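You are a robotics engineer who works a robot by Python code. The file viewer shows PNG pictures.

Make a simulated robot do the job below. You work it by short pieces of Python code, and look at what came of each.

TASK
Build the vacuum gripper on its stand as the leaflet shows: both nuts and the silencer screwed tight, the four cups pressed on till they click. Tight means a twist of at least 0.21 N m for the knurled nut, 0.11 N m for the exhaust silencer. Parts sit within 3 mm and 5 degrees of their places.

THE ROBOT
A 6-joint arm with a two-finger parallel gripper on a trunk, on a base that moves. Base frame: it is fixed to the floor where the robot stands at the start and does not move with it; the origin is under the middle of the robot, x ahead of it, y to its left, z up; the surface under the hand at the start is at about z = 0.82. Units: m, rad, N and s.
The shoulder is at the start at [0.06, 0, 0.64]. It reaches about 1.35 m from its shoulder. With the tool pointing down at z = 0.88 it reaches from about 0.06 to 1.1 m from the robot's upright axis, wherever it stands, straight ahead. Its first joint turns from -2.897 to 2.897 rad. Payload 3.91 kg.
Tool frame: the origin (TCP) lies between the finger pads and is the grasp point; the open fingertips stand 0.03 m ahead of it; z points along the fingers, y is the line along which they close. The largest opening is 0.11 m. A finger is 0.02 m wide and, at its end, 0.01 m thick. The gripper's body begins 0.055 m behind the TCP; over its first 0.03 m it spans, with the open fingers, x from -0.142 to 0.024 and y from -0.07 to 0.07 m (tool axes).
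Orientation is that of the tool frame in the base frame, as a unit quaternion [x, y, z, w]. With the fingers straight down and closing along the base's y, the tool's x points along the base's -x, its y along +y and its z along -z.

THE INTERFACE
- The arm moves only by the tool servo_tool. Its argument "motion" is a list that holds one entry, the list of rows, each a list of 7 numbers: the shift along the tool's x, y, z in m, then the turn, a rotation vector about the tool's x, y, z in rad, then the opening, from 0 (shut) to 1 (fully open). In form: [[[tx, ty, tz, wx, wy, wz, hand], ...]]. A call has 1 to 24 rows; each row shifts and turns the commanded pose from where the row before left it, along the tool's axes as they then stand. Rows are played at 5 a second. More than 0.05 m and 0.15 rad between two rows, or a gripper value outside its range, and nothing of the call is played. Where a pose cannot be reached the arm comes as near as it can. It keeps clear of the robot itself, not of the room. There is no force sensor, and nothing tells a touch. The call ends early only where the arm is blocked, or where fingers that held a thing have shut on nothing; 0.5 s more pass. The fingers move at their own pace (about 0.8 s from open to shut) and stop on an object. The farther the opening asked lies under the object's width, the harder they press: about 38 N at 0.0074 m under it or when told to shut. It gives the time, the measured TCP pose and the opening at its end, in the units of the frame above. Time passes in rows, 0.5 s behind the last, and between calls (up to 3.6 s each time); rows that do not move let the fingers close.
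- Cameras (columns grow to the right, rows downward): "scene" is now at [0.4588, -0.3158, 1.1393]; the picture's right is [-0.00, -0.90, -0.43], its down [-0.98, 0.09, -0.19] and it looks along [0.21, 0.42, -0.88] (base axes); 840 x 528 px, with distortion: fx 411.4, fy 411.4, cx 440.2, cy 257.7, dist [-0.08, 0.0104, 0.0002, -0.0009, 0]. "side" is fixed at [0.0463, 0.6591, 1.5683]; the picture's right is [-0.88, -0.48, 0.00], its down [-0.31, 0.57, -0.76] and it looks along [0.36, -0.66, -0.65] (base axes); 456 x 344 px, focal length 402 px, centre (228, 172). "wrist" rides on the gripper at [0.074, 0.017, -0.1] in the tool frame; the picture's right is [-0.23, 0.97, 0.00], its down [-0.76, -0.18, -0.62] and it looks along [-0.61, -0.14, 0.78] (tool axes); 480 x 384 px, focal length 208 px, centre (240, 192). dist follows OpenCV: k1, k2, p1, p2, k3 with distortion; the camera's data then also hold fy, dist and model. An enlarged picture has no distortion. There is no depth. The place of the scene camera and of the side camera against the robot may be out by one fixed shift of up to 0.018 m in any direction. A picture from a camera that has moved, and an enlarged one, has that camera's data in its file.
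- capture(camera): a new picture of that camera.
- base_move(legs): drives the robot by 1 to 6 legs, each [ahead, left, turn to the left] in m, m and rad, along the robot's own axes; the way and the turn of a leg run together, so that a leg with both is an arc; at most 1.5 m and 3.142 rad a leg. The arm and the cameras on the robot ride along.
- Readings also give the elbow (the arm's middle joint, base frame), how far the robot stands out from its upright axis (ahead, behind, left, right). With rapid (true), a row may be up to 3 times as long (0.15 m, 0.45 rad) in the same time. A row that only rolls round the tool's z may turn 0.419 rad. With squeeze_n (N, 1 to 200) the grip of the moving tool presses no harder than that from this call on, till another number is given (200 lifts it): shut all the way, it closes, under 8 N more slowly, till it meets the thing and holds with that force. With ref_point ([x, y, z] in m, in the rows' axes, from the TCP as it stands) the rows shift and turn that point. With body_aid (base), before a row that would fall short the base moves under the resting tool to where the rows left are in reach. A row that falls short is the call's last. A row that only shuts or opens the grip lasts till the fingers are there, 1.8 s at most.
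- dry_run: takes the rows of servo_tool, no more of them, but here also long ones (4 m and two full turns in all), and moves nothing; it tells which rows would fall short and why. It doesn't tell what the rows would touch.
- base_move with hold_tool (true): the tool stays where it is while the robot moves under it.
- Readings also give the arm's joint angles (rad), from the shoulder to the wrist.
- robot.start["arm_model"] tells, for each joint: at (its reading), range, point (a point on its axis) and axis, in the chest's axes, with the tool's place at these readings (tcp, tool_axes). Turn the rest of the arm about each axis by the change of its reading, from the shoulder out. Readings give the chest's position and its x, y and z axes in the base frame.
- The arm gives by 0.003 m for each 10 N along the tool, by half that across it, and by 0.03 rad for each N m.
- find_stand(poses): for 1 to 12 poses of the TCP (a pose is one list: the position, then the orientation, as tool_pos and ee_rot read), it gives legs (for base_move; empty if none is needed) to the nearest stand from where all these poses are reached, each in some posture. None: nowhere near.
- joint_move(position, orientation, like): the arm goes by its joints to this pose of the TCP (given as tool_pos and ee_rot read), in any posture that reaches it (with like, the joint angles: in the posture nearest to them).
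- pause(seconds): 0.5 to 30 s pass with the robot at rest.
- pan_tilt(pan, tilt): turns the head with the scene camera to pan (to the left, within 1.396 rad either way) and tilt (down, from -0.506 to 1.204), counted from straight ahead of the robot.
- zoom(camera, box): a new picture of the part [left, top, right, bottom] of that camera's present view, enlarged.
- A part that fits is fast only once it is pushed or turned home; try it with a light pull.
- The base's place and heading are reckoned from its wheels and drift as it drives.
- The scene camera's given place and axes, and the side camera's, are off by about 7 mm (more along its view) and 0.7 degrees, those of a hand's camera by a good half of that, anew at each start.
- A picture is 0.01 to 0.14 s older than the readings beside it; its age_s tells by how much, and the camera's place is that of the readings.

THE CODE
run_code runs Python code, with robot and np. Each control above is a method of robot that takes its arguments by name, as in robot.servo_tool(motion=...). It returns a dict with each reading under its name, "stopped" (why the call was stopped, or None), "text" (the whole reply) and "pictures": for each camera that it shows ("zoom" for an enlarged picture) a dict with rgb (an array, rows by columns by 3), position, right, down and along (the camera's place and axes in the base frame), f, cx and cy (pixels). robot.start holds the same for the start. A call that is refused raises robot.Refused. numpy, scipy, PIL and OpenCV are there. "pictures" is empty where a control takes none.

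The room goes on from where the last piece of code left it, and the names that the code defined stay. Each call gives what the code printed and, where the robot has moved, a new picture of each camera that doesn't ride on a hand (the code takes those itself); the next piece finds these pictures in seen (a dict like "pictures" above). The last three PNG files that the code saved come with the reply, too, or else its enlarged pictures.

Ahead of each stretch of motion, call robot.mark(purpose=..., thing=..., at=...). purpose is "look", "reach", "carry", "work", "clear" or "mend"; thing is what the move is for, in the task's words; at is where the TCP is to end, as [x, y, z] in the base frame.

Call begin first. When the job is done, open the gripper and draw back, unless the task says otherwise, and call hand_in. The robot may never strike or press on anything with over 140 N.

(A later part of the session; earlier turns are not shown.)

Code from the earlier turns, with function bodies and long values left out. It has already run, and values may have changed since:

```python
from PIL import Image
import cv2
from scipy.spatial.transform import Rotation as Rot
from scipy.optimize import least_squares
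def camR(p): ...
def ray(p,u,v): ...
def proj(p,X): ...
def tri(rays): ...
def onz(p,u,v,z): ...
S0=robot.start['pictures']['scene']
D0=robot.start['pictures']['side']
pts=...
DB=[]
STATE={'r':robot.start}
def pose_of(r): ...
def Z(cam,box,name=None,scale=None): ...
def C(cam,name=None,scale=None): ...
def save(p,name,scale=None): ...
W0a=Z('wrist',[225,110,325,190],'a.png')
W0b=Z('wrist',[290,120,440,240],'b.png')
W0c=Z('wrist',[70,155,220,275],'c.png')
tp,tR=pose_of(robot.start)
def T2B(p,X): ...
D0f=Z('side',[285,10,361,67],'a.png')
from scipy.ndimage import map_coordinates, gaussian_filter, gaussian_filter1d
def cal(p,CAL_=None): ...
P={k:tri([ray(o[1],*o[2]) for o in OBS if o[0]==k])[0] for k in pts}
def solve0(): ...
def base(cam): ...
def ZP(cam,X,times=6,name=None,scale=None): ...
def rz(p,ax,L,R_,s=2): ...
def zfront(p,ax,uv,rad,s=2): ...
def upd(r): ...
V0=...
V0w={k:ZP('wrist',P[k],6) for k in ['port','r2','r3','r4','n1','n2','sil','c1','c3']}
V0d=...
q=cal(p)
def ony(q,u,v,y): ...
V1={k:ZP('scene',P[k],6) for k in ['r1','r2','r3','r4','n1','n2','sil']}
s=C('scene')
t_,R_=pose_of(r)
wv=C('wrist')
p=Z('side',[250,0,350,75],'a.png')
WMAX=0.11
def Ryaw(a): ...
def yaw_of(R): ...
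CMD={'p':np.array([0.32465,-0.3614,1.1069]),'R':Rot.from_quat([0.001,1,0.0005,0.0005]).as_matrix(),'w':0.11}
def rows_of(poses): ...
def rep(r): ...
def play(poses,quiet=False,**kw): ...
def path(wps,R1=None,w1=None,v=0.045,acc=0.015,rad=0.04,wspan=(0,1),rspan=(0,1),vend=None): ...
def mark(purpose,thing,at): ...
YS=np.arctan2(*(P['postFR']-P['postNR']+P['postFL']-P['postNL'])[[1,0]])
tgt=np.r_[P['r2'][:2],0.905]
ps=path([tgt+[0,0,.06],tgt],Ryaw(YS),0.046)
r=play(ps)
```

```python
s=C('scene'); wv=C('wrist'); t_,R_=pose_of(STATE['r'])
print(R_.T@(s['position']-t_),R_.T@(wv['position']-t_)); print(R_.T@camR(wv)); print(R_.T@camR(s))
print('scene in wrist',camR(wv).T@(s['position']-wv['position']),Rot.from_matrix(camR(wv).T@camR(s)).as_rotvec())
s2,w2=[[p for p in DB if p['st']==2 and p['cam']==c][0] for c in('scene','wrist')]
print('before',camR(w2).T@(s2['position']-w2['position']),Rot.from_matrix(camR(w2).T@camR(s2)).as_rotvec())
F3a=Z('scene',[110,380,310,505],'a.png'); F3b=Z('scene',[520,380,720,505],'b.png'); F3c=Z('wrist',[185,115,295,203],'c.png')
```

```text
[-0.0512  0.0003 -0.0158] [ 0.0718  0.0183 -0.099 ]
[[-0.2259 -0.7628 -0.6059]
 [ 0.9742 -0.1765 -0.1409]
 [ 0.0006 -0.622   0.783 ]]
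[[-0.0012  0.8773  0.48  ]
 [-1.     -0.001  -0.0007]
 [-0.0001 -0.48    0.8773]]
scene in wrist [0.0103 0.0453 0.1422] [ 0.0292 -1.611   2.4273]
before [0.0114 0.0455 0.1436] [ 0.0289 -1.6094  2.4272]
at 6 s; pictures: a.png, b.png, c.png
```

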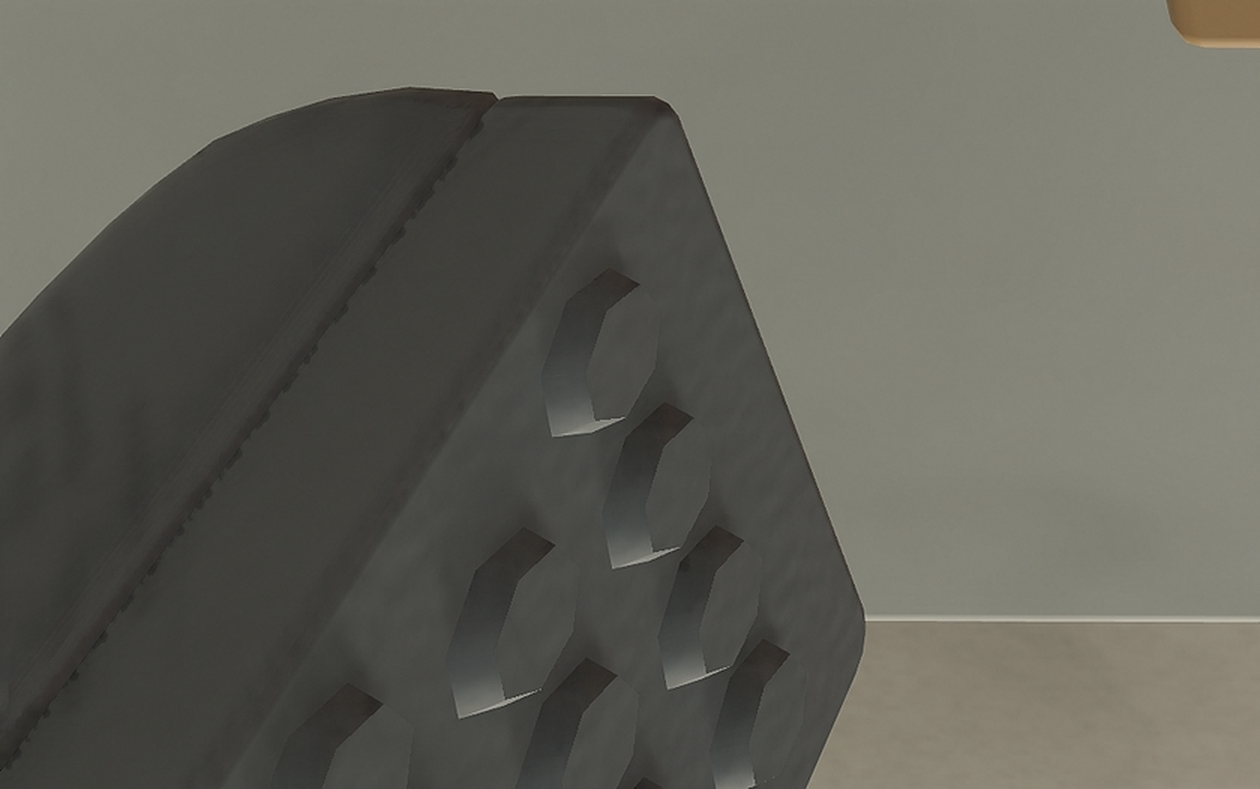

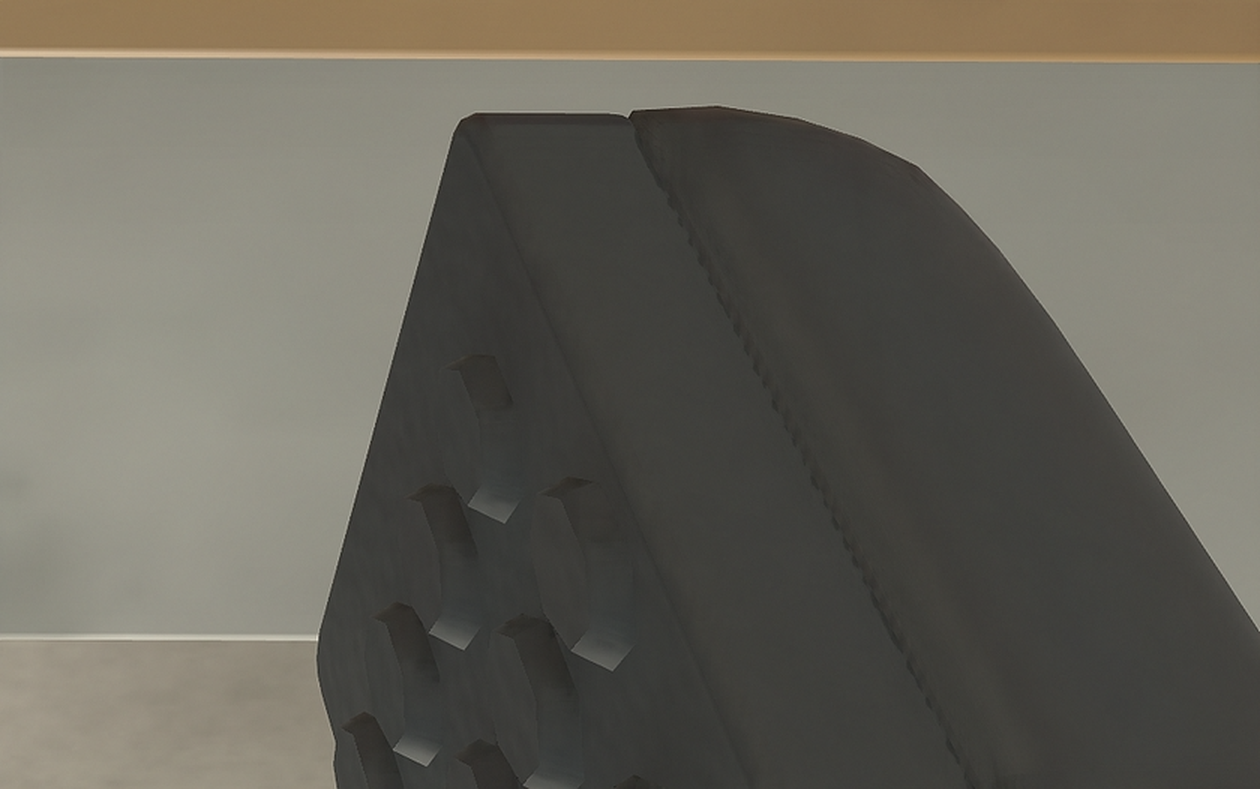

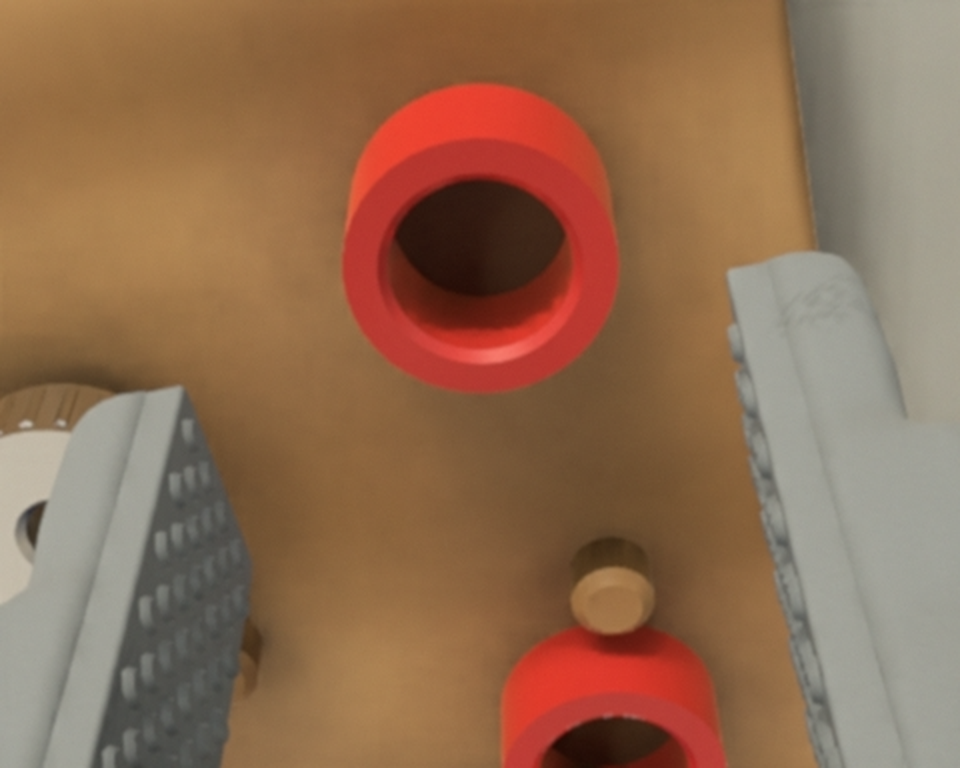

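```python
def se3(R,t): T=np.eye(4); T[:3,:3]=R; T[:3,3]=t; return T
def dT(v): return se3(Rot.from_rotvec(v[:3]).as_matrix(),v[3:6])
def Tgiven(p): return se3(camR(p),p['position'])
inv=np.linalg.inv
Tt0=se3(tR,tp)
G={'wrist':inv(Tt0)@Tgiven(cal(W0a)),'scene':inv(se3(s2['tR'],s2['tp']))@Tgiven(cal(s2)),'side':Tgiven(cal(D0)),('sc',0):Tgiven(cal(S0)),('sc',1):Tgiven(cal(V1['r2']))}
G0={k:v.copy() for k,v in G.items()}
ST={}  # fitted tool poses by station
def Ttool(p): return ST.get(p['st'],se3(p['tR'],p['tp']))
def Tcam(p):
    if p['cam']=='side': return G['side']
    if p['cam']=='scene' and ('sc',p['st']) in G: return G[('sc',p['st'])]
    return Ttool(p)@G[p['cam']]
def withT(p,T):
    q=dict(p); q['position']=T[:3,3]; q['right'],q['down'],q['along']=T[:3,:3].T; return q
def cal(p): return withT(p,Tcam(p))
def norm_uv(p,uv):
    d=ray(withT(p,np.eye(4)),*uv)[1]; return d[:2]/d[2]
TILES=[]
def fitc(p,X,r,search=0.004,ds=(0.97,0.985,1,1.015,1.03),arc=None,label='',fixr=False,band=None):
    """fit a level circle of about radius r near X; gives centre (in the plane of X), radius, share of edge found"""
    q=cal(p); X=np.array(X,float); h=r*1.12+search; N=361; res=2*h/(N-1)
    g=np.linspace(-h,h,N); gx,gy=np.meshgrid(g,g)
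    uv=proj(q,np.c_[gx.ravel()+X[0],gy.ravel()+X[1],np.full(N*N,X[2])]).astype(np.float32)-0.5
    img=p['rgb'].astype(np.float32)
    pxs=np.linalg.norm(X-q['position'])/p['f']
    if res/pxs>1.2: img=cv2.GaussianBlur(img,(0,0),.45*res/pxs)
    pat=cv2.remap(img,uv[:,0].reshape(N,N),uv[:,1].reshape(N,N),cv2.INTER_LINEAR,borderMode=cv2.BORDER_REPLICATE)
    sg=max(1.2,0.6*pxs/res)
    Gx=gaussian_filter(pat,(sg,sg,0),order=(0,1,0))*sg; Gy=gaussian_filter(pat,(sg,sg,0),order=(1,0,0))*sg
    th=np.linspace(0,2*np.pi,120,endpoint=False)
    if arc is not None: th=th[arc(th)]
    c,s_=np.cos(th),np.sin(th)
    Jxx,Jxy,Jyy=(Gx*Gx).sum(2),(Gx*Gy).sum(2),(Gy*Gy).sum(2); den=Jxx+Jyy+25
    A,B=((Jxx-Jyy)/den).astype(np.float32),(2*Jxy/den).astype(np.float32)
    best=(-1e9,); m=int(search/res); c0=N//2
    for k in ds:
        rp=r*k/res; n=int(rp)+2; Ka=np.zeros((2*n+1,2*n+1),np.float32); Kb=Ka.copy()
        iy,ix=np.round(n+rp*s_).astype(int),np.round(n+rp*c).astype(int)
        np.add.at(Ka,(iy,ix),np.cos(2*th)); np.add.at(Kb,(iy,ix),np.sin(2*th))
        sc=(cv2.filter2D(A,-1,Ka)+cv2.filter2D(B,-1,Kb))[c0-m:c0+m+1,c0-m:c0+m+1]
        j=np.unravel_index(sc.argmax(),sc.shape)
        if sc.max()>best[0]: best=(sc.max(),j[1]-m+c0,j[0]-m+c0,rp)
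    x=np.array(best[1:],float); bd=max(2.5*sg,0.025*x[2]) if band is None else band/res
    for it in range(3):
        d=np.linspace(-bd,bd,41); xs=x[0]+(x[2]+d[None])*c[:,None]; ys=x[1]+(x[2]+d[None])*s_[:,None]
        M=np.sqrt(sum((map_coordinates(Gx[...,k],[ys,xs],order=1)*c[:,None]+map_coordinates(Gy[...,k],[ys,xs],order=1)*s_[:,None])**2 for k in range(3)))
        j=M.argmax(1); ok=(j>0)&(j<40)&(M.max(1)>1.5); ex,ey=xs[np.arange(len(j)),j][ok],ys[np.arange(len(j)),j][ok]
        if ok.sum()<8: return None
        f=lambda y:np.r_[np.hypot(ex-y[0],ey-y[1])-(r/res if fixr else y[2]),(y[2]-r/res)*(1 if fixr else 1e-3)]
        x=least_squares(f,x,loss='cauchy',f_scale=.4*sg).x
    e=np.abs(f(x)[:-1]); share=(e<.6*sg).sum()/len(th)
    t=np.clip(pat*(150/max(60,pat.mean()+40)),0,255).astype(np.uint8).copy()
    for a_,b_,e_ in zip(ex,ey,e): cv2.circle(t,(int(round(a_)),int(round(b_))),1,(0,255,0) if e_<.6*sg else (255,0,255),-1)
    cv2.drawMarker(t,(int(round(x[0])),int(round(x[1]))),(0,255,255),cv2.MARKER_CROSS,12)
    cv2.putText(t,'%s %s%d %.2f'%(label,p['cam'][:2],p['st'],share),(3,22),0,.8,(255,255,0),2); TILES.append(t)
    return X+[(x[0]-c0)*res,(x[1]-c0)*res,0],x[2]*res,share
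def tiles(name='t.png',cols=6,sz=220):
    if not TILES: return
    T=[cv2.resize(t,(sz,sz),interpolation=cv2.INTER_AREA) for t in TILES]; cols=min(cols,len(T)); T+=[np.zeros_like(T[0])]*(-len(T)%cols)
    Image.fromarray(np.vstack([np.hstack(T[i:i+cols]) for i in range(0,len(T),cols)])).save(name); TILES.clear()
RAD={'post':0.00275,'port':0.011,'r':0.01425,'n':0.014,'sil':0.0095,'c':0.029}
def cls(k): return 'post' if k.startswith('post') else k if k in RAD else k[0]
for k in ('c1','c2','c3','c4'): P[k][2]=0.8669
CO=[]  # circle observations: name, pic, normalised centre, radius/depth, sigma
def addobs(k,p,minshare=.45,**kw):
    if p is None: return
    o=fitc(p,P[k],RAD[cls(k)],label=k,**kw)
    if o is None or o[2]<minshare: print(k,p['cam'],p['st'],'poor',o); return
    T=Tcam(p); c=T[:3,:3].T@(o[0]-T[:3,3])
    sig=np.hypot(0.5/p['f'],0.00006/c[2])
    CO[:]=[x for x in CO if not(x[0]==k and x[1]['cam']==p['cam'] and x[1]['st']==p['st'])]
    CO.append((k,p,c[:2]/c[2],o[1]/c[2],sig)); return o
for V in (V0,V1):
    for k,p in V.items():
        o=addobs(k,p,search=0.0015 if cls(k)=='post' else 0.005)
        if o: print(k,p['st'],np.round((o[0]-P[k])*1e3,2),round(o[1]*1e3,2),round(o[2],2))
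tiles('a.png')
for V in (V0w,V0d):
    for k,p in V.items():
        o=addobs(k,p,search=0.0015)
        if o: print(k,p['cam'],np.round((o[0]-P[k])*1e3,2),round(o[1]*1e3,2),round(o[2],2))
tiles('b.png')
```

```text
postFR 0 [-0.23 -0.29  0.  ] 2.76 0.72
postNR 0 [-0.01  0.05  0.  ] 2.76 0.72
postFL 0 [-0.03 -0.61  0.  ] 2.78 0.67
postNL 0 [-0.25 -0.59  0.  ] 2.78 0.69
port 0 [-0.04  0.14  0.  ] 10.97 0.99
r1 0 [-0.18  0.6   0.  ] 13.93 0.92
r2 0 [-0.36  0.51  0.  ] 13.94 0.94
r3 0 [-0.01  0.4   0.  ] 13.92 0.9
r4 0 [0.09 0.25 0.  ] 13.95 0.92
n1 0 [-0.03  0.18  0.  ] 13.95 0.77
n2 0 [-0.2   0.14  0.  ] 13.95 0.87
sil 0 [0.17 0.21 0.  ] 9.39 0.96
c1 0 [-0.06  0.07  0.  ] 28.87 1.0
c2 0 [-0.38 -0.13  0.  ] 28.87 0.98
c3 0 [ 0.04 -0.07  0.  ] 28.87 0.91
c4 0 [-0.06 -0.    0.  ] 28.87 0.98
r1 1 [-2.01 -1.14  0.  ] 13.84 0.95
r2 1 [-1.74 -1.11  0.  ] 13.85 0.95
r3 1 [-1.92 -0.92  0.  ] 13.84 0.82
r4 1 [-1.41 -0.82  0.  ] 13.88 0.77
n1 1 [-1.58 -1.19  0.  ] 13.86 0.87
n2 1 [-2.07 -0.84  0.  ] 13.87 0.88
sil 1 [-1.48 -0.78  0.  ] 9.32 0.98
port wrist [0.38 0.21 0.  ] 11.1 1.0
r2 wrist [-0.19  0.42  0.  ] 13.98 0.84
r3 wrist [0.28 0.29 0.  ] 14.01 0.84
r4 wrist [0.32 0.1  0.  ] 14.01 0.85
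n1 wrist [0.22 0.05 0.  ] 14.07 0.85
n2 wrist [ 0.18 -0.03  0.  ] 14.09 0.82
sil wrist [-0.11 -0.09  0.  ] 9.32 0.85
c1 wrist [ 0.48 -0.04  0.  ] 29.03 0.71
c3 wrist [ 0.57 -0.12  0.  ] 29.01 0.74
postFR side [0.08 0.45 0.  ] 2.68 0.94
postNR side [0.19 0.5  0.  ] 2.68 0.88
postFL side [0.31 0.46 0.  ] 2.66 0.9
postNL side [-0.01  0.22  0.  ] 2.67 0.99
port side [0.09 0.57 0.  ] 11.04 0.79
r1 side [-0.5  1.4  0. ] 14.03 0.78
r2 side [-0.9   1.19  0.  ] 13.99 0.86
r3 side [-0.35  0.75  0.  ] 14.05 0.84
r4 side [-0.41  0.18  0.  ] 14.07 0.83
n1 side [-0.45  0.31  0.  ] 14.03 0.79
n2 side [-0.37 -0.23  0.  ] 14.04 0.9
sil side [-0.76  0.68  0.  ] 9.44 0.78
c1 side [ 0.1  -0.31  0.  ] 29.01 0.64
c2 side [-0.02 -0.18  0.  ] 28.98 0.75
c3 side [ 0.26 -0.81  0.  ] 28.97 0.83
c4 side [ 0.41 -0.48  0.  ] 28.94 0.77
at 6 s; pictures: a.png, b.png
```

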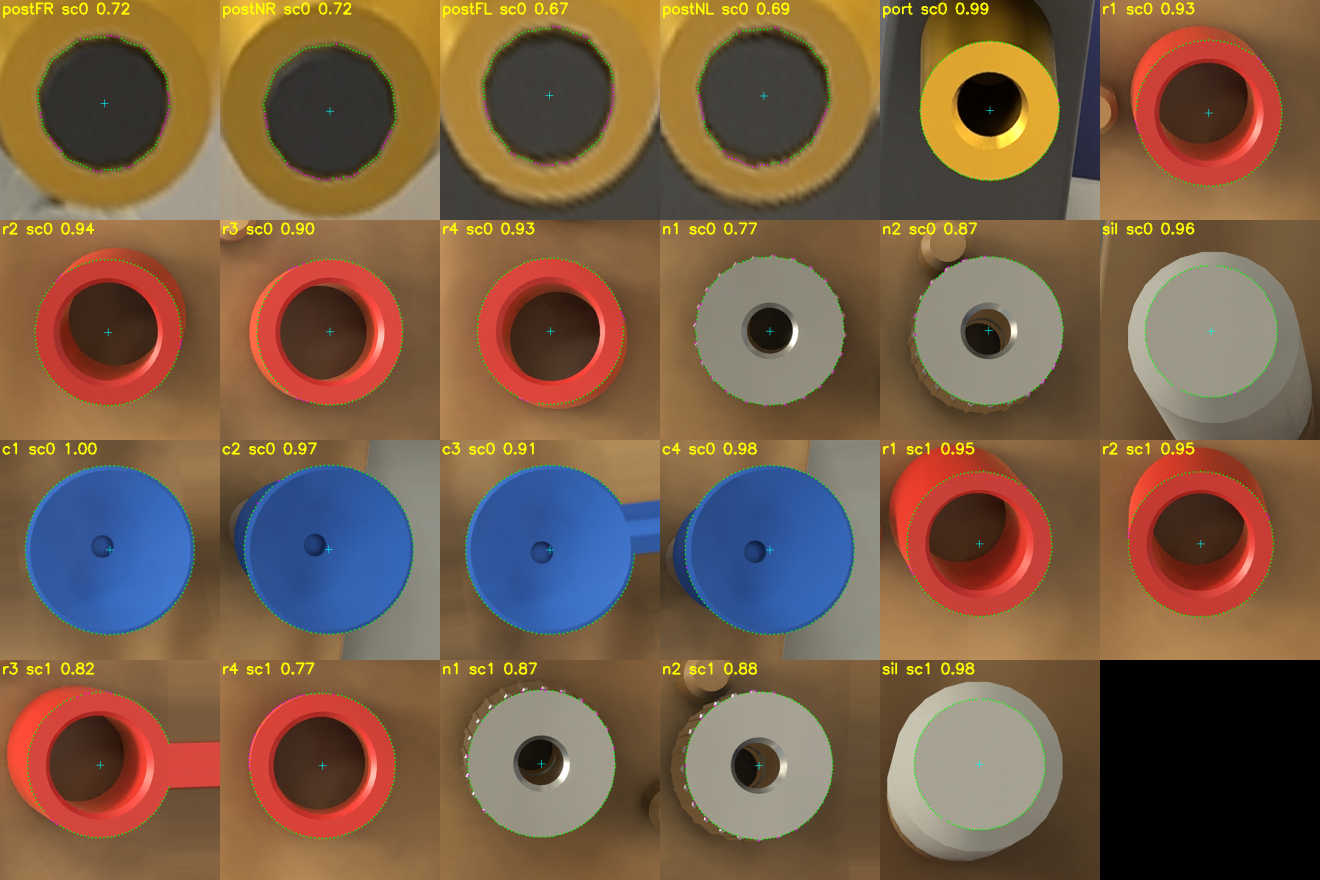

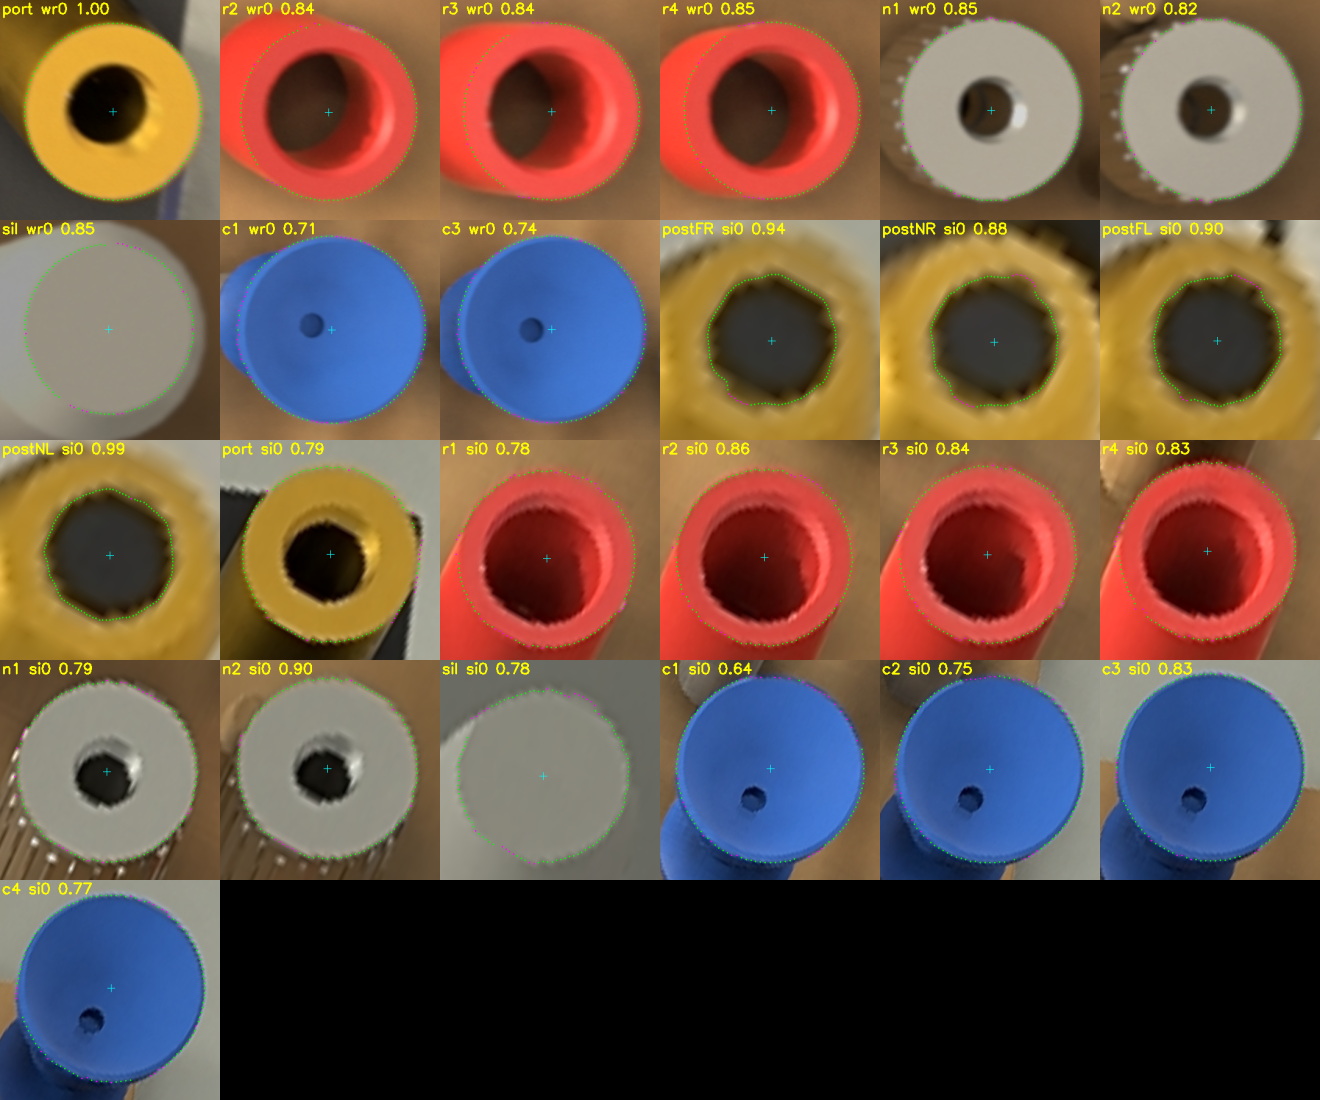

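```python
PAD={'a':0.0098,'e':0.0004}
FO=[]  # finger corner observations: sx, sy, pic, normalised point, sigma
def addf(sx,sy,p,uv,s,mm=.15,dist=None):
    dist=dist or {'scene':.06,'wrist':.14,'side':1.1}[p['cam']]
    FO.append((sx,sy,p,norm_uv(p,np.array(uv)/s),np.hypot(1/p['f'],mm*1e-3/dist)))
addf(1,1,W0b,(160,103),2);addf(-1,1,W0b,(161,264),2,.3);addf(1,-1,W0c,(612,82),2);addf(-1,-1,W0c,(681,206),2)
addf(1,-1,D0f,(494,483),2);addf(-1,-1,D0f,(413,465),2)
addf(-1,1,F3a,(670,96),1.5);addf(1,1,F3a,(870,630),1.5);addf(-1,-1,F3b,(460,112),1.5);addf(1,-1,F3b,(314,655),1.5)
addf(1,1,F3c,(725,269),2);addf(1,-1,F3c,(183,386),2);addf(-1,-1,F3c,(253,570),2,.3)
addf(1,1,s2,(37,474),1,.3);addf(1,-1,s2,(771,481),1,.3);addf(-1,-1,s2,(832,389),1,.3)
PO=[] # plain point observations
def addp(k,p,uv,s,px=1.): PO.append((k,p,norm_uv(p,np.array(uv)/s),px/p['f']))
for k in ('studF','studN','boltNR','plNL','plFL','plNR'):
    a,ua,b,ub=pts[k]; addp(k,a,ua,1.5,1.5); addp(k,b,ub,2)
def f0(x):
    Tg=G['scene']@dT(x); out=[]
    for sx,sy,p,uv,sg in FO:
        if p['cam']=='scene':
            c=(inv(Tg)@[sx*.0098,sy*(p['w']/2+.0004),.03,1]); out.append((c[:2]/c[2]-uv)/sg)
    for k,uv in (('r2',(417,297)),('n1',(714,206))):
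        c=inv(Ttool(s)@Tg)@np.r_[P[k],1]; out.append((c[:2]/c[2]-norm_uv(s,uv))/.02)
    return np.concatenate(out+[x[:3]/.01])
x=least_squares(f0,np.zeros(6),x_scale=1e-3); G['scene']=G['scene']@dT(x.x); print(x.x,x.fun,G['scene'])
RAD.update(r=.014,sil=.0094)
def look(k,cam,search=.003,**kw):
    b=base(cam); T=Tcam(b); c=T[:3,:3].T@(P[k]-T[:3,3])
    if c[2]<.02: return
    rpx=(RAD[cls(k)]*1.2+search+.003)*b['f']/c[2]*np.linalg.norm(c)/c[2]; times=float(np.clip(b['rgb'].shape[0]/2/rpx,1.3,6))
    p=ZP(cam,P[k],times); o=addobs(k,p,search=search,**kw)
    if o: print(k,cam,np.round((o[0]-P[k])*1e3,2)[:2],'r',round(o[1]*1e3,2),round(o[2],2))
    return o
for k in ('r2','n1'): look(k,'scene')
for k in ('r2','r1','r4','n2','sil'): look(k,'wrist')
tiles('a.png')
D3=ZP('side',CMD['p']+[0,0,-.01],6,'b.png')
```

```text
[-0.01    0.019  -0.0066 -0.0032 -0.0004 -0.0017] [ 0.4693 -1.2064  0.6958  1.8078  0.3494 -0.8847 -3.1528  0.0857  0.6159  0.9482 -0.0684 -0.2058  2.3133  0.6029  0.0806 -0.5033 -0.8635 -0.3045 -0.9983
  1.9037 -0.6632] [[-0.0234  0.8726  0.4879 -0.0473]
 [-0.9996 -0.014  -0.0229 -0.0028]
 [-0.0132 -0.4883  0.8726 -0.0035]
 [ 0.      0.      0.      1.    ]]
r2 scene [-2.03 -0.04] r 14.26 0.67
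n1 scene [-0.63 -1.48] r 14.47 0.52
r2 wrist [-0.07  0.37] r 13.91 0.95
r1 wrist [-0.01  0.5 ] r 13.93 0.92
r4 wrist [0.4  0.26] r 13.93 0.83
n2 wrist [0.02 0.21] r 13.97 0.95
sil wrist [-0.22  1.  ] r 9.3 0.77
at 6 s; pictures: a.png, b.png
```

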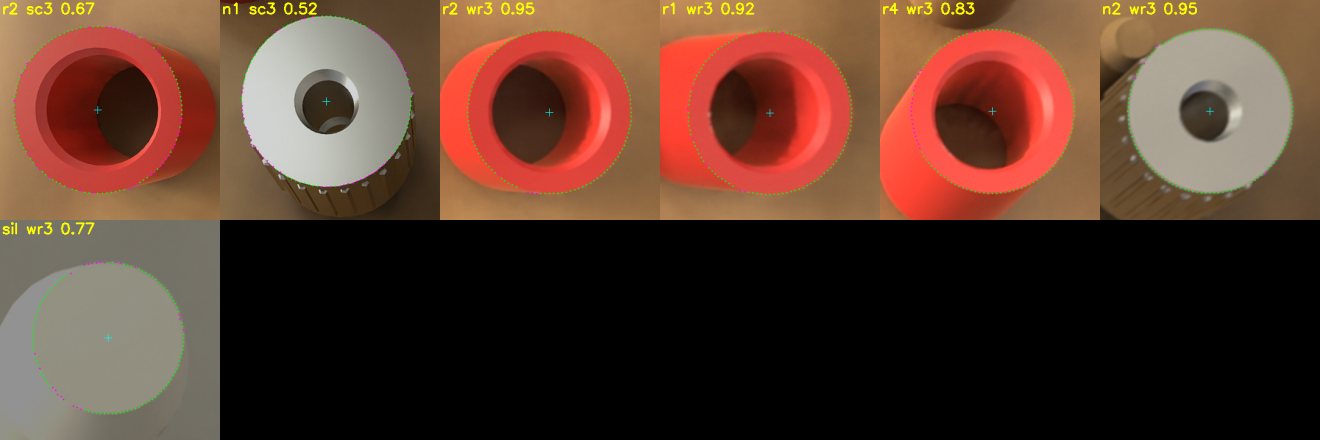

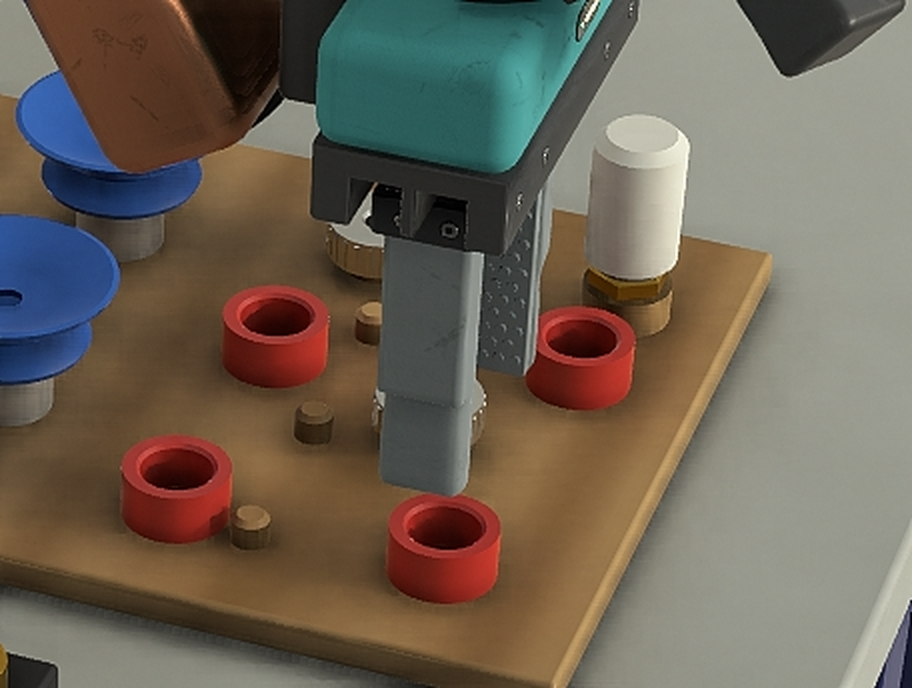

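```python
addf(1,-1,D3,(527,377),2)
READ={}
def BA(verbose=True,only=None):
    sts=sorted({o[1]['st'] for o in CO+PO if o[1]['cam']!='side' and ('sc',o[1]['st']) not in G}|{o[2]['st'] for o in FO if o[2]['cam']=='side'}|{0})
    for p in [o[1] for o in CO+PO]+[o[2] for o in FO]: READ.setdefault(p['st'],se3(p['tR'],p['tp']))
    for s_ in sts: ST.setdefault(s_,READ[s_].copy())
    gk=list(G); names=sorted({o[0] for o in CO+PO}); rk=list(RAD)
    Gc={k:G[k].copy() for k in gk}; Sc={k:ST[k].copy() for k in sts}; Pc=np.array([P[n] for n in names]); Rc=np.array([RAD[k] for k in rk]); pad=np.array([PAD['a'],PAD['e']])
    def key(p): return 'side' if p['cam']=='side' else ('sc',p['st']) if p['cam']=='scene' and ('sc',p['st']) in G else (p['cam'],p['st'])
    cams=list({key(o[1]) for o in CO+PO}); ci=np.array([cams.index(key(o[1])) for o in CO+PO]); pi=np.array([names.index(o[0]) for o in CO+PO])
    UV=np.array([o[2] for o in CO+PO]); SG=np.array([o[-1] for o in CO+PO]); RR=np.array([o[3] for o in CO]); ri=np.array([rk.index(cls(o[0])) for o in CO]); nc=len(CO)
    n6=6*(len(gk)+len(sts))
    def un(x):
        v=x[:n6].reshape(-1,6); Rm=Rot.from_rotvec(v[:,:3]).as_matrix(); D=[se3(a,b) for a,b in zip(Rm,v[:,3:])]
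        g={k:Gc[k]@D[i] for i,k in enumerate(gk)}; st={k:Sc[k]@D[len(gk)+i] for i,k in enumerate(sts)}
        return g,st,Pc+x[n6:n6+3*len(names)].reshape(-1,3),Rc+x[-2-len(rk):-2],pad+x[-2:]
    def dv(A,B,sr,stt):
        D=inv(B)@A; return np.r_[np.array([D[2,1]-D[1,2],D[0,2]-D[2,0],D[1,0]-D[0,1]])/2/sr,D[:3,3]/stt]
    def res(x):
        g,st,Q,rr,(a,e)=un(x)
        TC=np.array([g[k] if k in g else st[k[1]]@g[k[0]] for k in cams])[ci]
        c=np.einsum('nij,ni->nj',TC[:,:3,:3],Q[pi]-TC[:,:3,3])
        out=[((c[:,:2]/c[:,2:]-UV)/SG[:,None]).ravel(),(rr[ri]/c[:nc,2]-RR)/SG[:nc]]
        for sx,sy,p,uv,sg in FO:
            X=np.array([sx*a,sy*(p['w']/2+e),.03,1]); T=g[p['cam']]
            if p['cam']=='side': X=st[p['st']]@X
            c=T[:3,:3].T@(X[:3]-T[:3,3]); out.append((c[:2]/c[2]-uv)/sg)
        for k in sts: out.append(dv(st[k],READ[k],.002,.0008))
        for k in gk: out.append(dv(g[k],G0[k],.015,.01))
        for grp in (['postFR','postNR','postFL','postNL'],['r1','r2','r3','r4'],['c1','c2','c3','c4'],['plNL','plFL','plNR'],['n1','n2'],['studF','studN']):
            z=np.array([Q[names.index(n)][2] for n in grp]); out.append((z-z.mean())/.00005)
        out.append([(a-.0098)/.0004,(e-.0004)/.0004])
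        return np.concatenate(out)
    s_=least_squares(res,np.zeros(n6+3*len(names)+len(rk)+2),x_scale=1e-3,loss='soft_l1',f_scale=2,max_nfev=40)
    g,st,Q,rr,(a,e)=un(s_.x); G.update(g); ST.update(st); P.update(dict(zip(names,Q))); RAD.update(zip(rk,rr)); PAD.update(a=a,e=e)
    if verbose:
        print('cost',round(s_.cost,1),'n',len(s_.fun),'unk',len(s_.x),{k:round(v*1e3,2) for k,v in {**RAD,**PAD}.items()})
        E=s_.fun[:2*len(UV)].reshape(-1,2)
        for o,e_ in zip(CO+PO,E):
            if np.abs(e_).max()>2.5: print(' big',o[0],o[1]['cam'],o[1]['st'],np.round(e_,1))
        print(' fingers',np.round(s_.fun[2*len(UV)+nc:][:2*len(FO)],1))
        for k in sts: print(' st',k,'fit-read mm',np.round((ST[k][:3,3]-READ[k][:3,3])*1e3,2),'mrad',np.round(Rot.from_matrix(ST[k][:3,:3]@READ[k][:3,:3].T).as_rotvec()*1e3,1))
        for k in ('wrist','scene'): print(' ',k,G[k][:3,3],G[k][:3,2],G[k][:3,0])
BA()
for k in ('r2','n1'): look(k,'scene')
BA(); TILES.clear()
for k in P: print(k,P[k])
def intool(X,st=None): return (inv(ST[STATE['n'] if st is None else st])@np.r_[X,1])[:3]
print(intool(P['r2']),ST[3][:3,3])
Image.new('RGB',(4,4)).save('a.png')
```

```text
cost 22.7 n 286 unk 116 {'post': np.float64(2.75), 'port': np.float64(11.02), 'r': np.float64(13.99), 'n': np.float64(14.02), 'sil': np.float64(9.44), 'c': np.float64(28.91), 'a': np.float64(9.71), 'e': np.float64(0.75)}
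 fingers [ 0.3  0.6  0.1 -1.8  0.7 -1.  -0.2 -0.5 -0.  -0.   0.3  0.3 -0.3 -0.4  0.2  1.   0.8 -0.3 -1.2 -0.3  0.7  0.8  1.1 -0.7  0.4 -1.2  2.6  0.4  1.3 -0.2  2.9
  0.8 -1.8  0.4]
 st 0 fit-read mm [-0.07 -0.09  0.17] mrad [1.3 0.5 0.2]
 st 3 fit-read mm [ 0.08  0.1  -0.21] mrad [-0.5 -0.3 -0.3]
  wrist [ 0.0799  0.0187 -0.1063] [-0.6101 -0.1407  0.7797] [-0.2253  0.9743 -0.0004]
  scene [-0.0476 -0.0035 -0.004 ] [ 0.4851 -0.0136  0.8744] [-0.0153 -0.9999 -0.0071]
r2 scene [-0.02 -0.02] r 13.99 0.88
n1 scene [0.07 0.04] r 14.07 0.77
cost 21.6 n 286 unk 116 {'post': np.float64(2.75), 'port': np.float64(11.02), 'r': np.float64(13.99), 'n': np.float64(14.02), 'sil': np.float64(9.44), 'c': np.float64(28.91), 'a': np.float64(9.71), 'e': np.float64(0.75)}
 fingers [ 0.2  0.6  0.1 -1.8  0.7 -1.  -0.2 -0.5 -0.  -0.   0.3  0.3 -0.3 -0.4  0.2  1.   0.8 -0.3 -1.3 -0.3  0.6  0.8  1.1 -0.7  0.3 -1.2  2.4  0.4  1.3 -0.3  2.8
  0.7 -1.8  0.4]
 st 0 fit-read mm [-0.07 -0.09  0.17] mrad [1.2 0.5 0.2]
 st 3 fit-read mm [ 0.08  0.11 -0.2 ] mrad [-0.5 -0.3 -0.3]
  wrist [ 0.0799  0.0187 -0.1063] [-0.6101 -0.1406  0.7797] [-0.2253  0.9743 -0.0006]
  scene [-0.0476 -0.0035 -0.004 ] [ 0.4851 -0.0141  0.8744] [-0.0157 -0.9998 -0.0075]
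postFR [ 0.4887 -0.0114  0.9349]
postNR [ 0.4155 -0.0208  0.9349]
postFL [0.4752 0.0915 0.9349]
postNL [0.4019 0.0821 0.9349]
studF [0.4916 0.0412 0.9324]
studN [0.3991 0.0293 0.9324]
port [ 0.4615 -0.0884  0.9008]
boltNR [ 0.3968 -0.0395  0.8331]
r1 [ 0.4893 -0.2502  0.8441]
r2 [ 0.4191 -0.2602  0.8441]
r3 [ 0.4985 -0.3246  0.8441]
r4 [ 0.4236 -0.3546  0.8441]
n1 [ 0.4466 -0.3097  0.8451]
n2 [ 0.4938 -0.3791  0.8451]
sil [ 0.4256 -0.3903  0.886 ]
c1 [ 0.5511 -0.2731  0.869 ]
c2 [ 0.635  -0.2621  0.869 ]
c3 [ 0.5621 -0.3572  0.869 ]
c4 [ 0.6461 -0.3461  0.8691]
trayNL [ 0.3752 -0.2312  0.8268]
trayFL [ 0.6654 -0.1934  0.8268]
plNL [0.3364 0.4177 0.8514]
plFL [0.471  0.4354 0.8514]
plNR [0.3591 0.2504 0.8514]
[-0.0013 -0.      0.0621] [ 0.4181 -0.2602  0.9062]
at 6 s; pictures: none, as the robot has not moved
```

```python
def actual(): return ST[STATE['n']][:3,3] if STATE['n'] in ST else pose_of(STATE['r'])[0]
def hold(w=None,n=1): return [(CMD['p'].copy(),CMD['R'],CMD['w'] if w is None else w)]*n
tgt=np.r_[P['r2'][:2],0.863]; off=CMD['p']-actual()
mark('reach','spacer',tgt)
ps=path([tgt+off],v=.02,acc=.01); ps.append((ps[-1][0],ps[-1][1],ps[-1][2])); ps.append((ps[-1][0],ps[-1][1],0.0))
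r=play(ps,squeeze_n=20)
def held(rad,zt,cams=('wrist','scene'),search=.003,c0=(0,0),**kw):
    """find a held part's top circle; tool frame"""
    rays=[]; out={}
    for cam in cams:
        b=base(cam); T=Ttool(b); X=(T@[c0[0],c0[1],zt,1])[:3]
        p=ZP(cam,X,float(np.clip(.06/rad,1.3,4))) if cam=='wrist' else b
        o=fitc(p,X,rad,search=search,label='held',**kw)
        if o is None: continue
        c=Tcam(p)[:3,3]; d=o[0]-c; rays.append((c,d/np.linalg.norm(d)))
        print(' held',cam,np.round((inv(T)@np.r_[o[0],1])[:3]*1e3,2),'r',round(o[1]*1e3,2),'share',round(o[2],2),'by size',np.round((inv(T)@np.r_[c+d*rad/o[1],1])[:3]*1e3,2))
    if len(rays)>1:
        X,e=tri(rays); X=(inv(T)@np.r_[X,1])[:3]; print(' held tri',np.round(X*1e3,2),round(e[0]*1e3,2)); return X
H=held(.014,.019); tiles('a.png')
```

```text
t 8.2 pos [ 0.4179 -0.2599  0.8633] yaw 0.1301 w 0.0264 | meas-cmd mm [-2.78  0.68  1.5 ] mrad [-0.3  4.  -0. ] J7 -0.759 stopped: None
 held wrist [-0.51 -0.07 19.  ] r 13.99 share 0.7 by size [-0.58 -0.09 19.1 ]
 held scene [-0.24  0.3  19.  ] r 14.04 share 0.43 by size [-0.37  0.29 18.94]
 held tri [-0.45  0.12 18.88] 0.17
at 8 s; pictures: scene, side, a.png
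```

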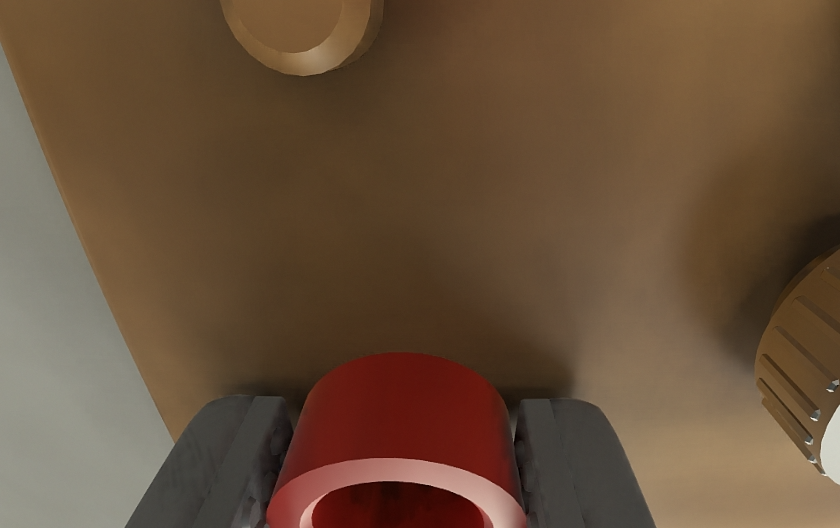

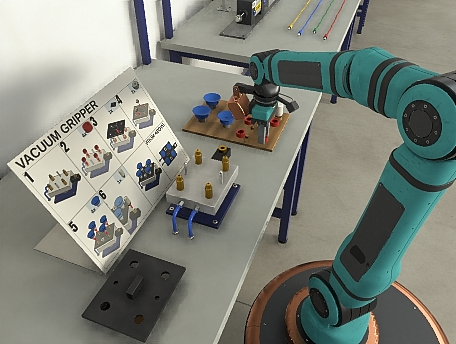

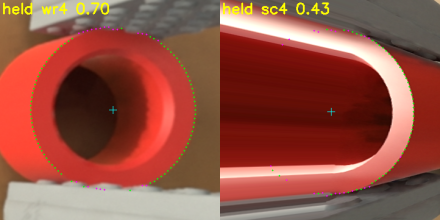

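```python
CMD['p']=np.array([0.4186,-0.2602,0.863]); CMD['R']=Rot.from_rotvec([-.0015,.0038,0]).as_matrix()@CMD['R']
tgt=np.r_[P['postNR'][:2],0.992]
mark('carry','spacer',np.r_[tgt[:2],0.928])
ps=path([np.r_[CMD['p'][:2],1.01],np.r_[tgt[:2],1.025],tgt],Ryaw(YS),rad=.09); print(len(ps))
r=play(ps)
C('wrist','b.png')
H=held(.014,.019)
for k in ('postNR',): look(k,'scene',.002)
for k in ('postFR','postNL','postFL','port'): look(k,'wrist',.003)
tiles('a.png')
```

```text
12
t 11.1 pos [ 0.4157 -0.0196  0.9901] yaw 0.1321 w 0.0264 | meas-cmd mm [ 0.25  1.25 -1.9 ] mrad [-0.  0.  2.] J7 -0.185 stopped: None
 held wrist [-0.49 -0.05 19.  ] r 13.95 share 0.71 by size [-0.79 -0.12 19.48]
 held scene [-0.37  0.31 19.  ] r 14.04 share 0.44 by size [-0.52  0.3  18.93]
 held tri [-0.46  0.13 18.94] 0.17
postNR scene [ 2.  -0.4] r 2.67 0.45
postFR wrist [-1.34 -0.3 ] r 2.59 0.95
postNL wrist [-0.29 -1.6 ] r 2.64 0.95
postFL wrist [-1.28 -1.5 ] r 2.61 1.0
port wrist [-0.64  0.39] r 10.99 0.79
at 11 s; pictures: scene, side, b.png, a.png
```

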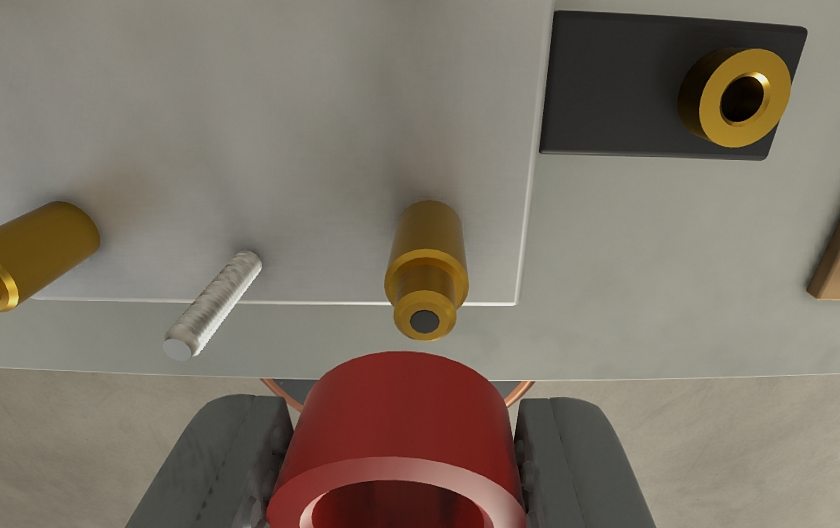

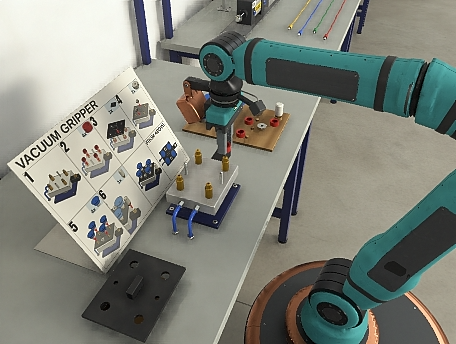

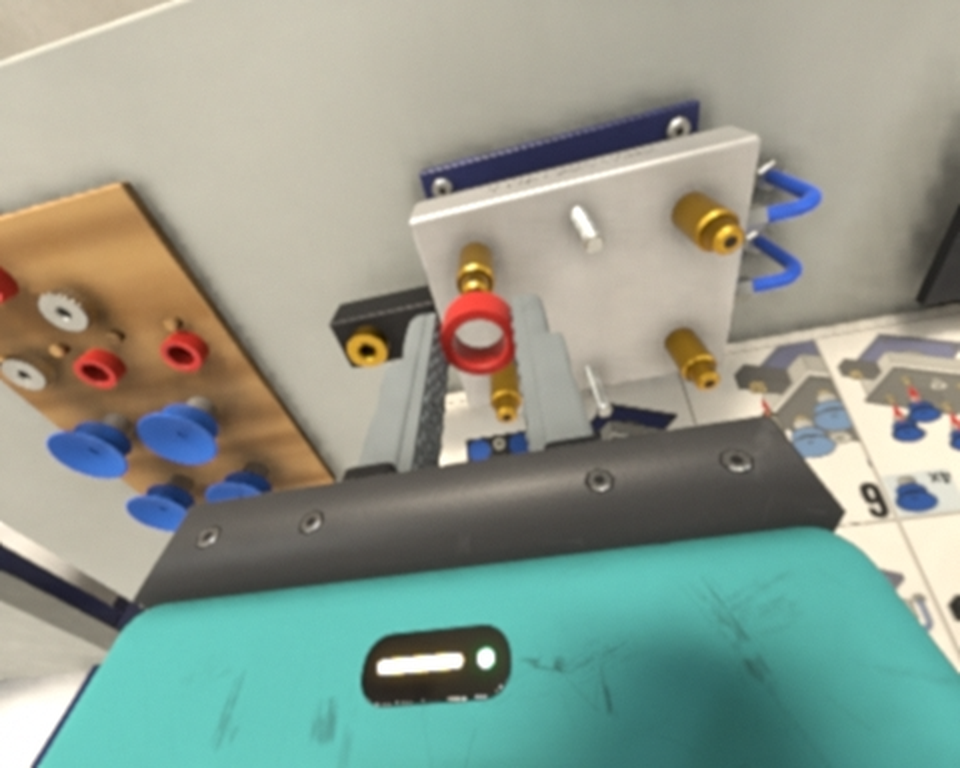

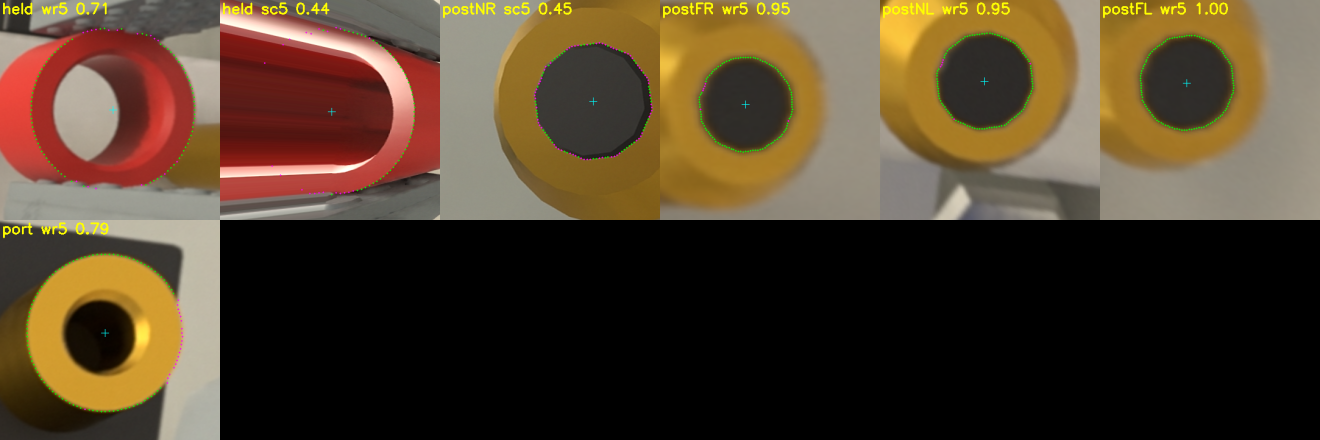

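```python
RAD['stud']=.003
def cls(k): return 'post' if k.startswith('post') else 'stud' if k.startswith('stud') else k if k in RAD else k[0]
BA(False)
for k in ('postNR','port','studN'): look(k,'scene',.001,minshare=.3)
for k in ('r1','r3','n1','n2','c1','c3'): look(k,'wrist',.003)
tiles('a.png')
BA()
for k in P: print(k,P[k])
print('post in tool',intool(P['postNR'])*1e3,'held',H*1e3, ST[5])
```

```text
postNR scene [ 0.   -0.02] r 2.75 0.41
port scene [ 0.22 -0.06] r 11.04 0.77
studN scene 5 poor (array([0.3984, 0.0297, 0.9317]), np.float64(0.007380776783147365), np.float64(0.075))
r1 wrist [-0.12  0.46] r 13.98 0.93
r3 wrist [-0.16  0.47] r 14.03 0.91
n1 wrist [-0.08  0.33] r 14.04 0.89
n2 wrist [-0.15  0.55] r 14.04 0.99
c1 wrist [-0.4   0.58] r 28.91 0.69
c3 wrist [-0.4   0.84] r 28.82 0.88
cost 26.6 n 328 unk 123 {'post': np.float64(2.72), 'port': np.float64(11.03), 'r': np.float64(13.99), 'n': np.float64(14.02), 'sil': np.float64(9.44), 'c': np.float64(28.92), 'stud': np.float64(3.99), 'a': np.float64(9.73), 'e': np.float64(0.77)}
 fingers [ 0.3  0.5  0.2 -1.8  0.6 -0.9 -0.2 -0.3  0.   0.   0.3  0.3 -0.4 -0.2  0.4  1.   0.6 -0.4 -1.3 -0.4  0.6  0.8  0.9 -0.6  0.3 -1.1  3.   0.4  1.3 -0.3  2.9
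  0.7 -1.9  0.4]
 st 0 fit-read mm [ 0.07 -0.06 -0.31] mrad [1.2 1.4 0.2]
 st 3 fit-read mm [ 0.31 -0.1  -0.79] mrad [-0.2 -0.   0. ]
 st 5 fit-read mm [-0.38  0.18  1.26] mrad [-0.2 -1.  -1. ]
  wrist [ 0.08    0.0188 -0.1061] [-0.6107 -0.1416  0.7791] [-0.226   0.9741 -0.0002]
  scene [-0.0477 -0.0036 -0.0039] [ 0.4866 -0.0125  0.8736] [-0.0139 -0.9999 -0.0065]
postFR [ 0.4889 -0.0116  0.9343]
postNR [ 0.4157 -0.0212  0.9343]
postFL [0.4754 0.0912 0.9343]
postNL [0.4022 0.0817 0.9343]
studF [0.4918 0.0409 0.9318]
studN [0.3993 0.0289 0.9318]
port [ 0.4618 -0.0887  0.9002]
boltNR [ 0.397  -0.0398  0.8325]
r1 [ 0.4895 -0.2504  0.8435]
r2 [ 0.4193 -0.2604  0.8435]
r3 [ 0.4987 -0.3249  0.8435]
r4 [ 0.4238 -0.3548  0.8435]
n1 [ 0.4467 -0.3099  0.8445]
n2 [ 0.494  -0.3793  0.8445]
sil [ 0.4257 -0.3904  0.8854]
c1 [ 0.5513 -0.2733  0.8684]
c2 [ 0.6353 -0.2623  0.8684]
c3 [ 0.5623 -0.3574  0.8684]
c4 [ 0.6464 -0.3464  0.8684]
trayNL [ 0.3752 -0.2312  0.8268]
trayFL [ 0.6654 -0.1934  0.8268]
plNL [0.3368 0.4174 0.8507]
plFL [0.4714 0.4351 0.8507]
plNR [0.3594 0.2501 0.8507]
post in tool [-0.0773 -1.8075 57.0201] held [-0.457   0.1306 18.9355] [[-0.9914 -0.1307  0.001   0.4153]
 [-0.1307  0.9914 -0.0002 -0.0194]
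 [-0.0009 -0.0004 -1.      0.9914]
 [ 0.      0.      0.      1.    ]]
at 11 s; pictures: a.png
```

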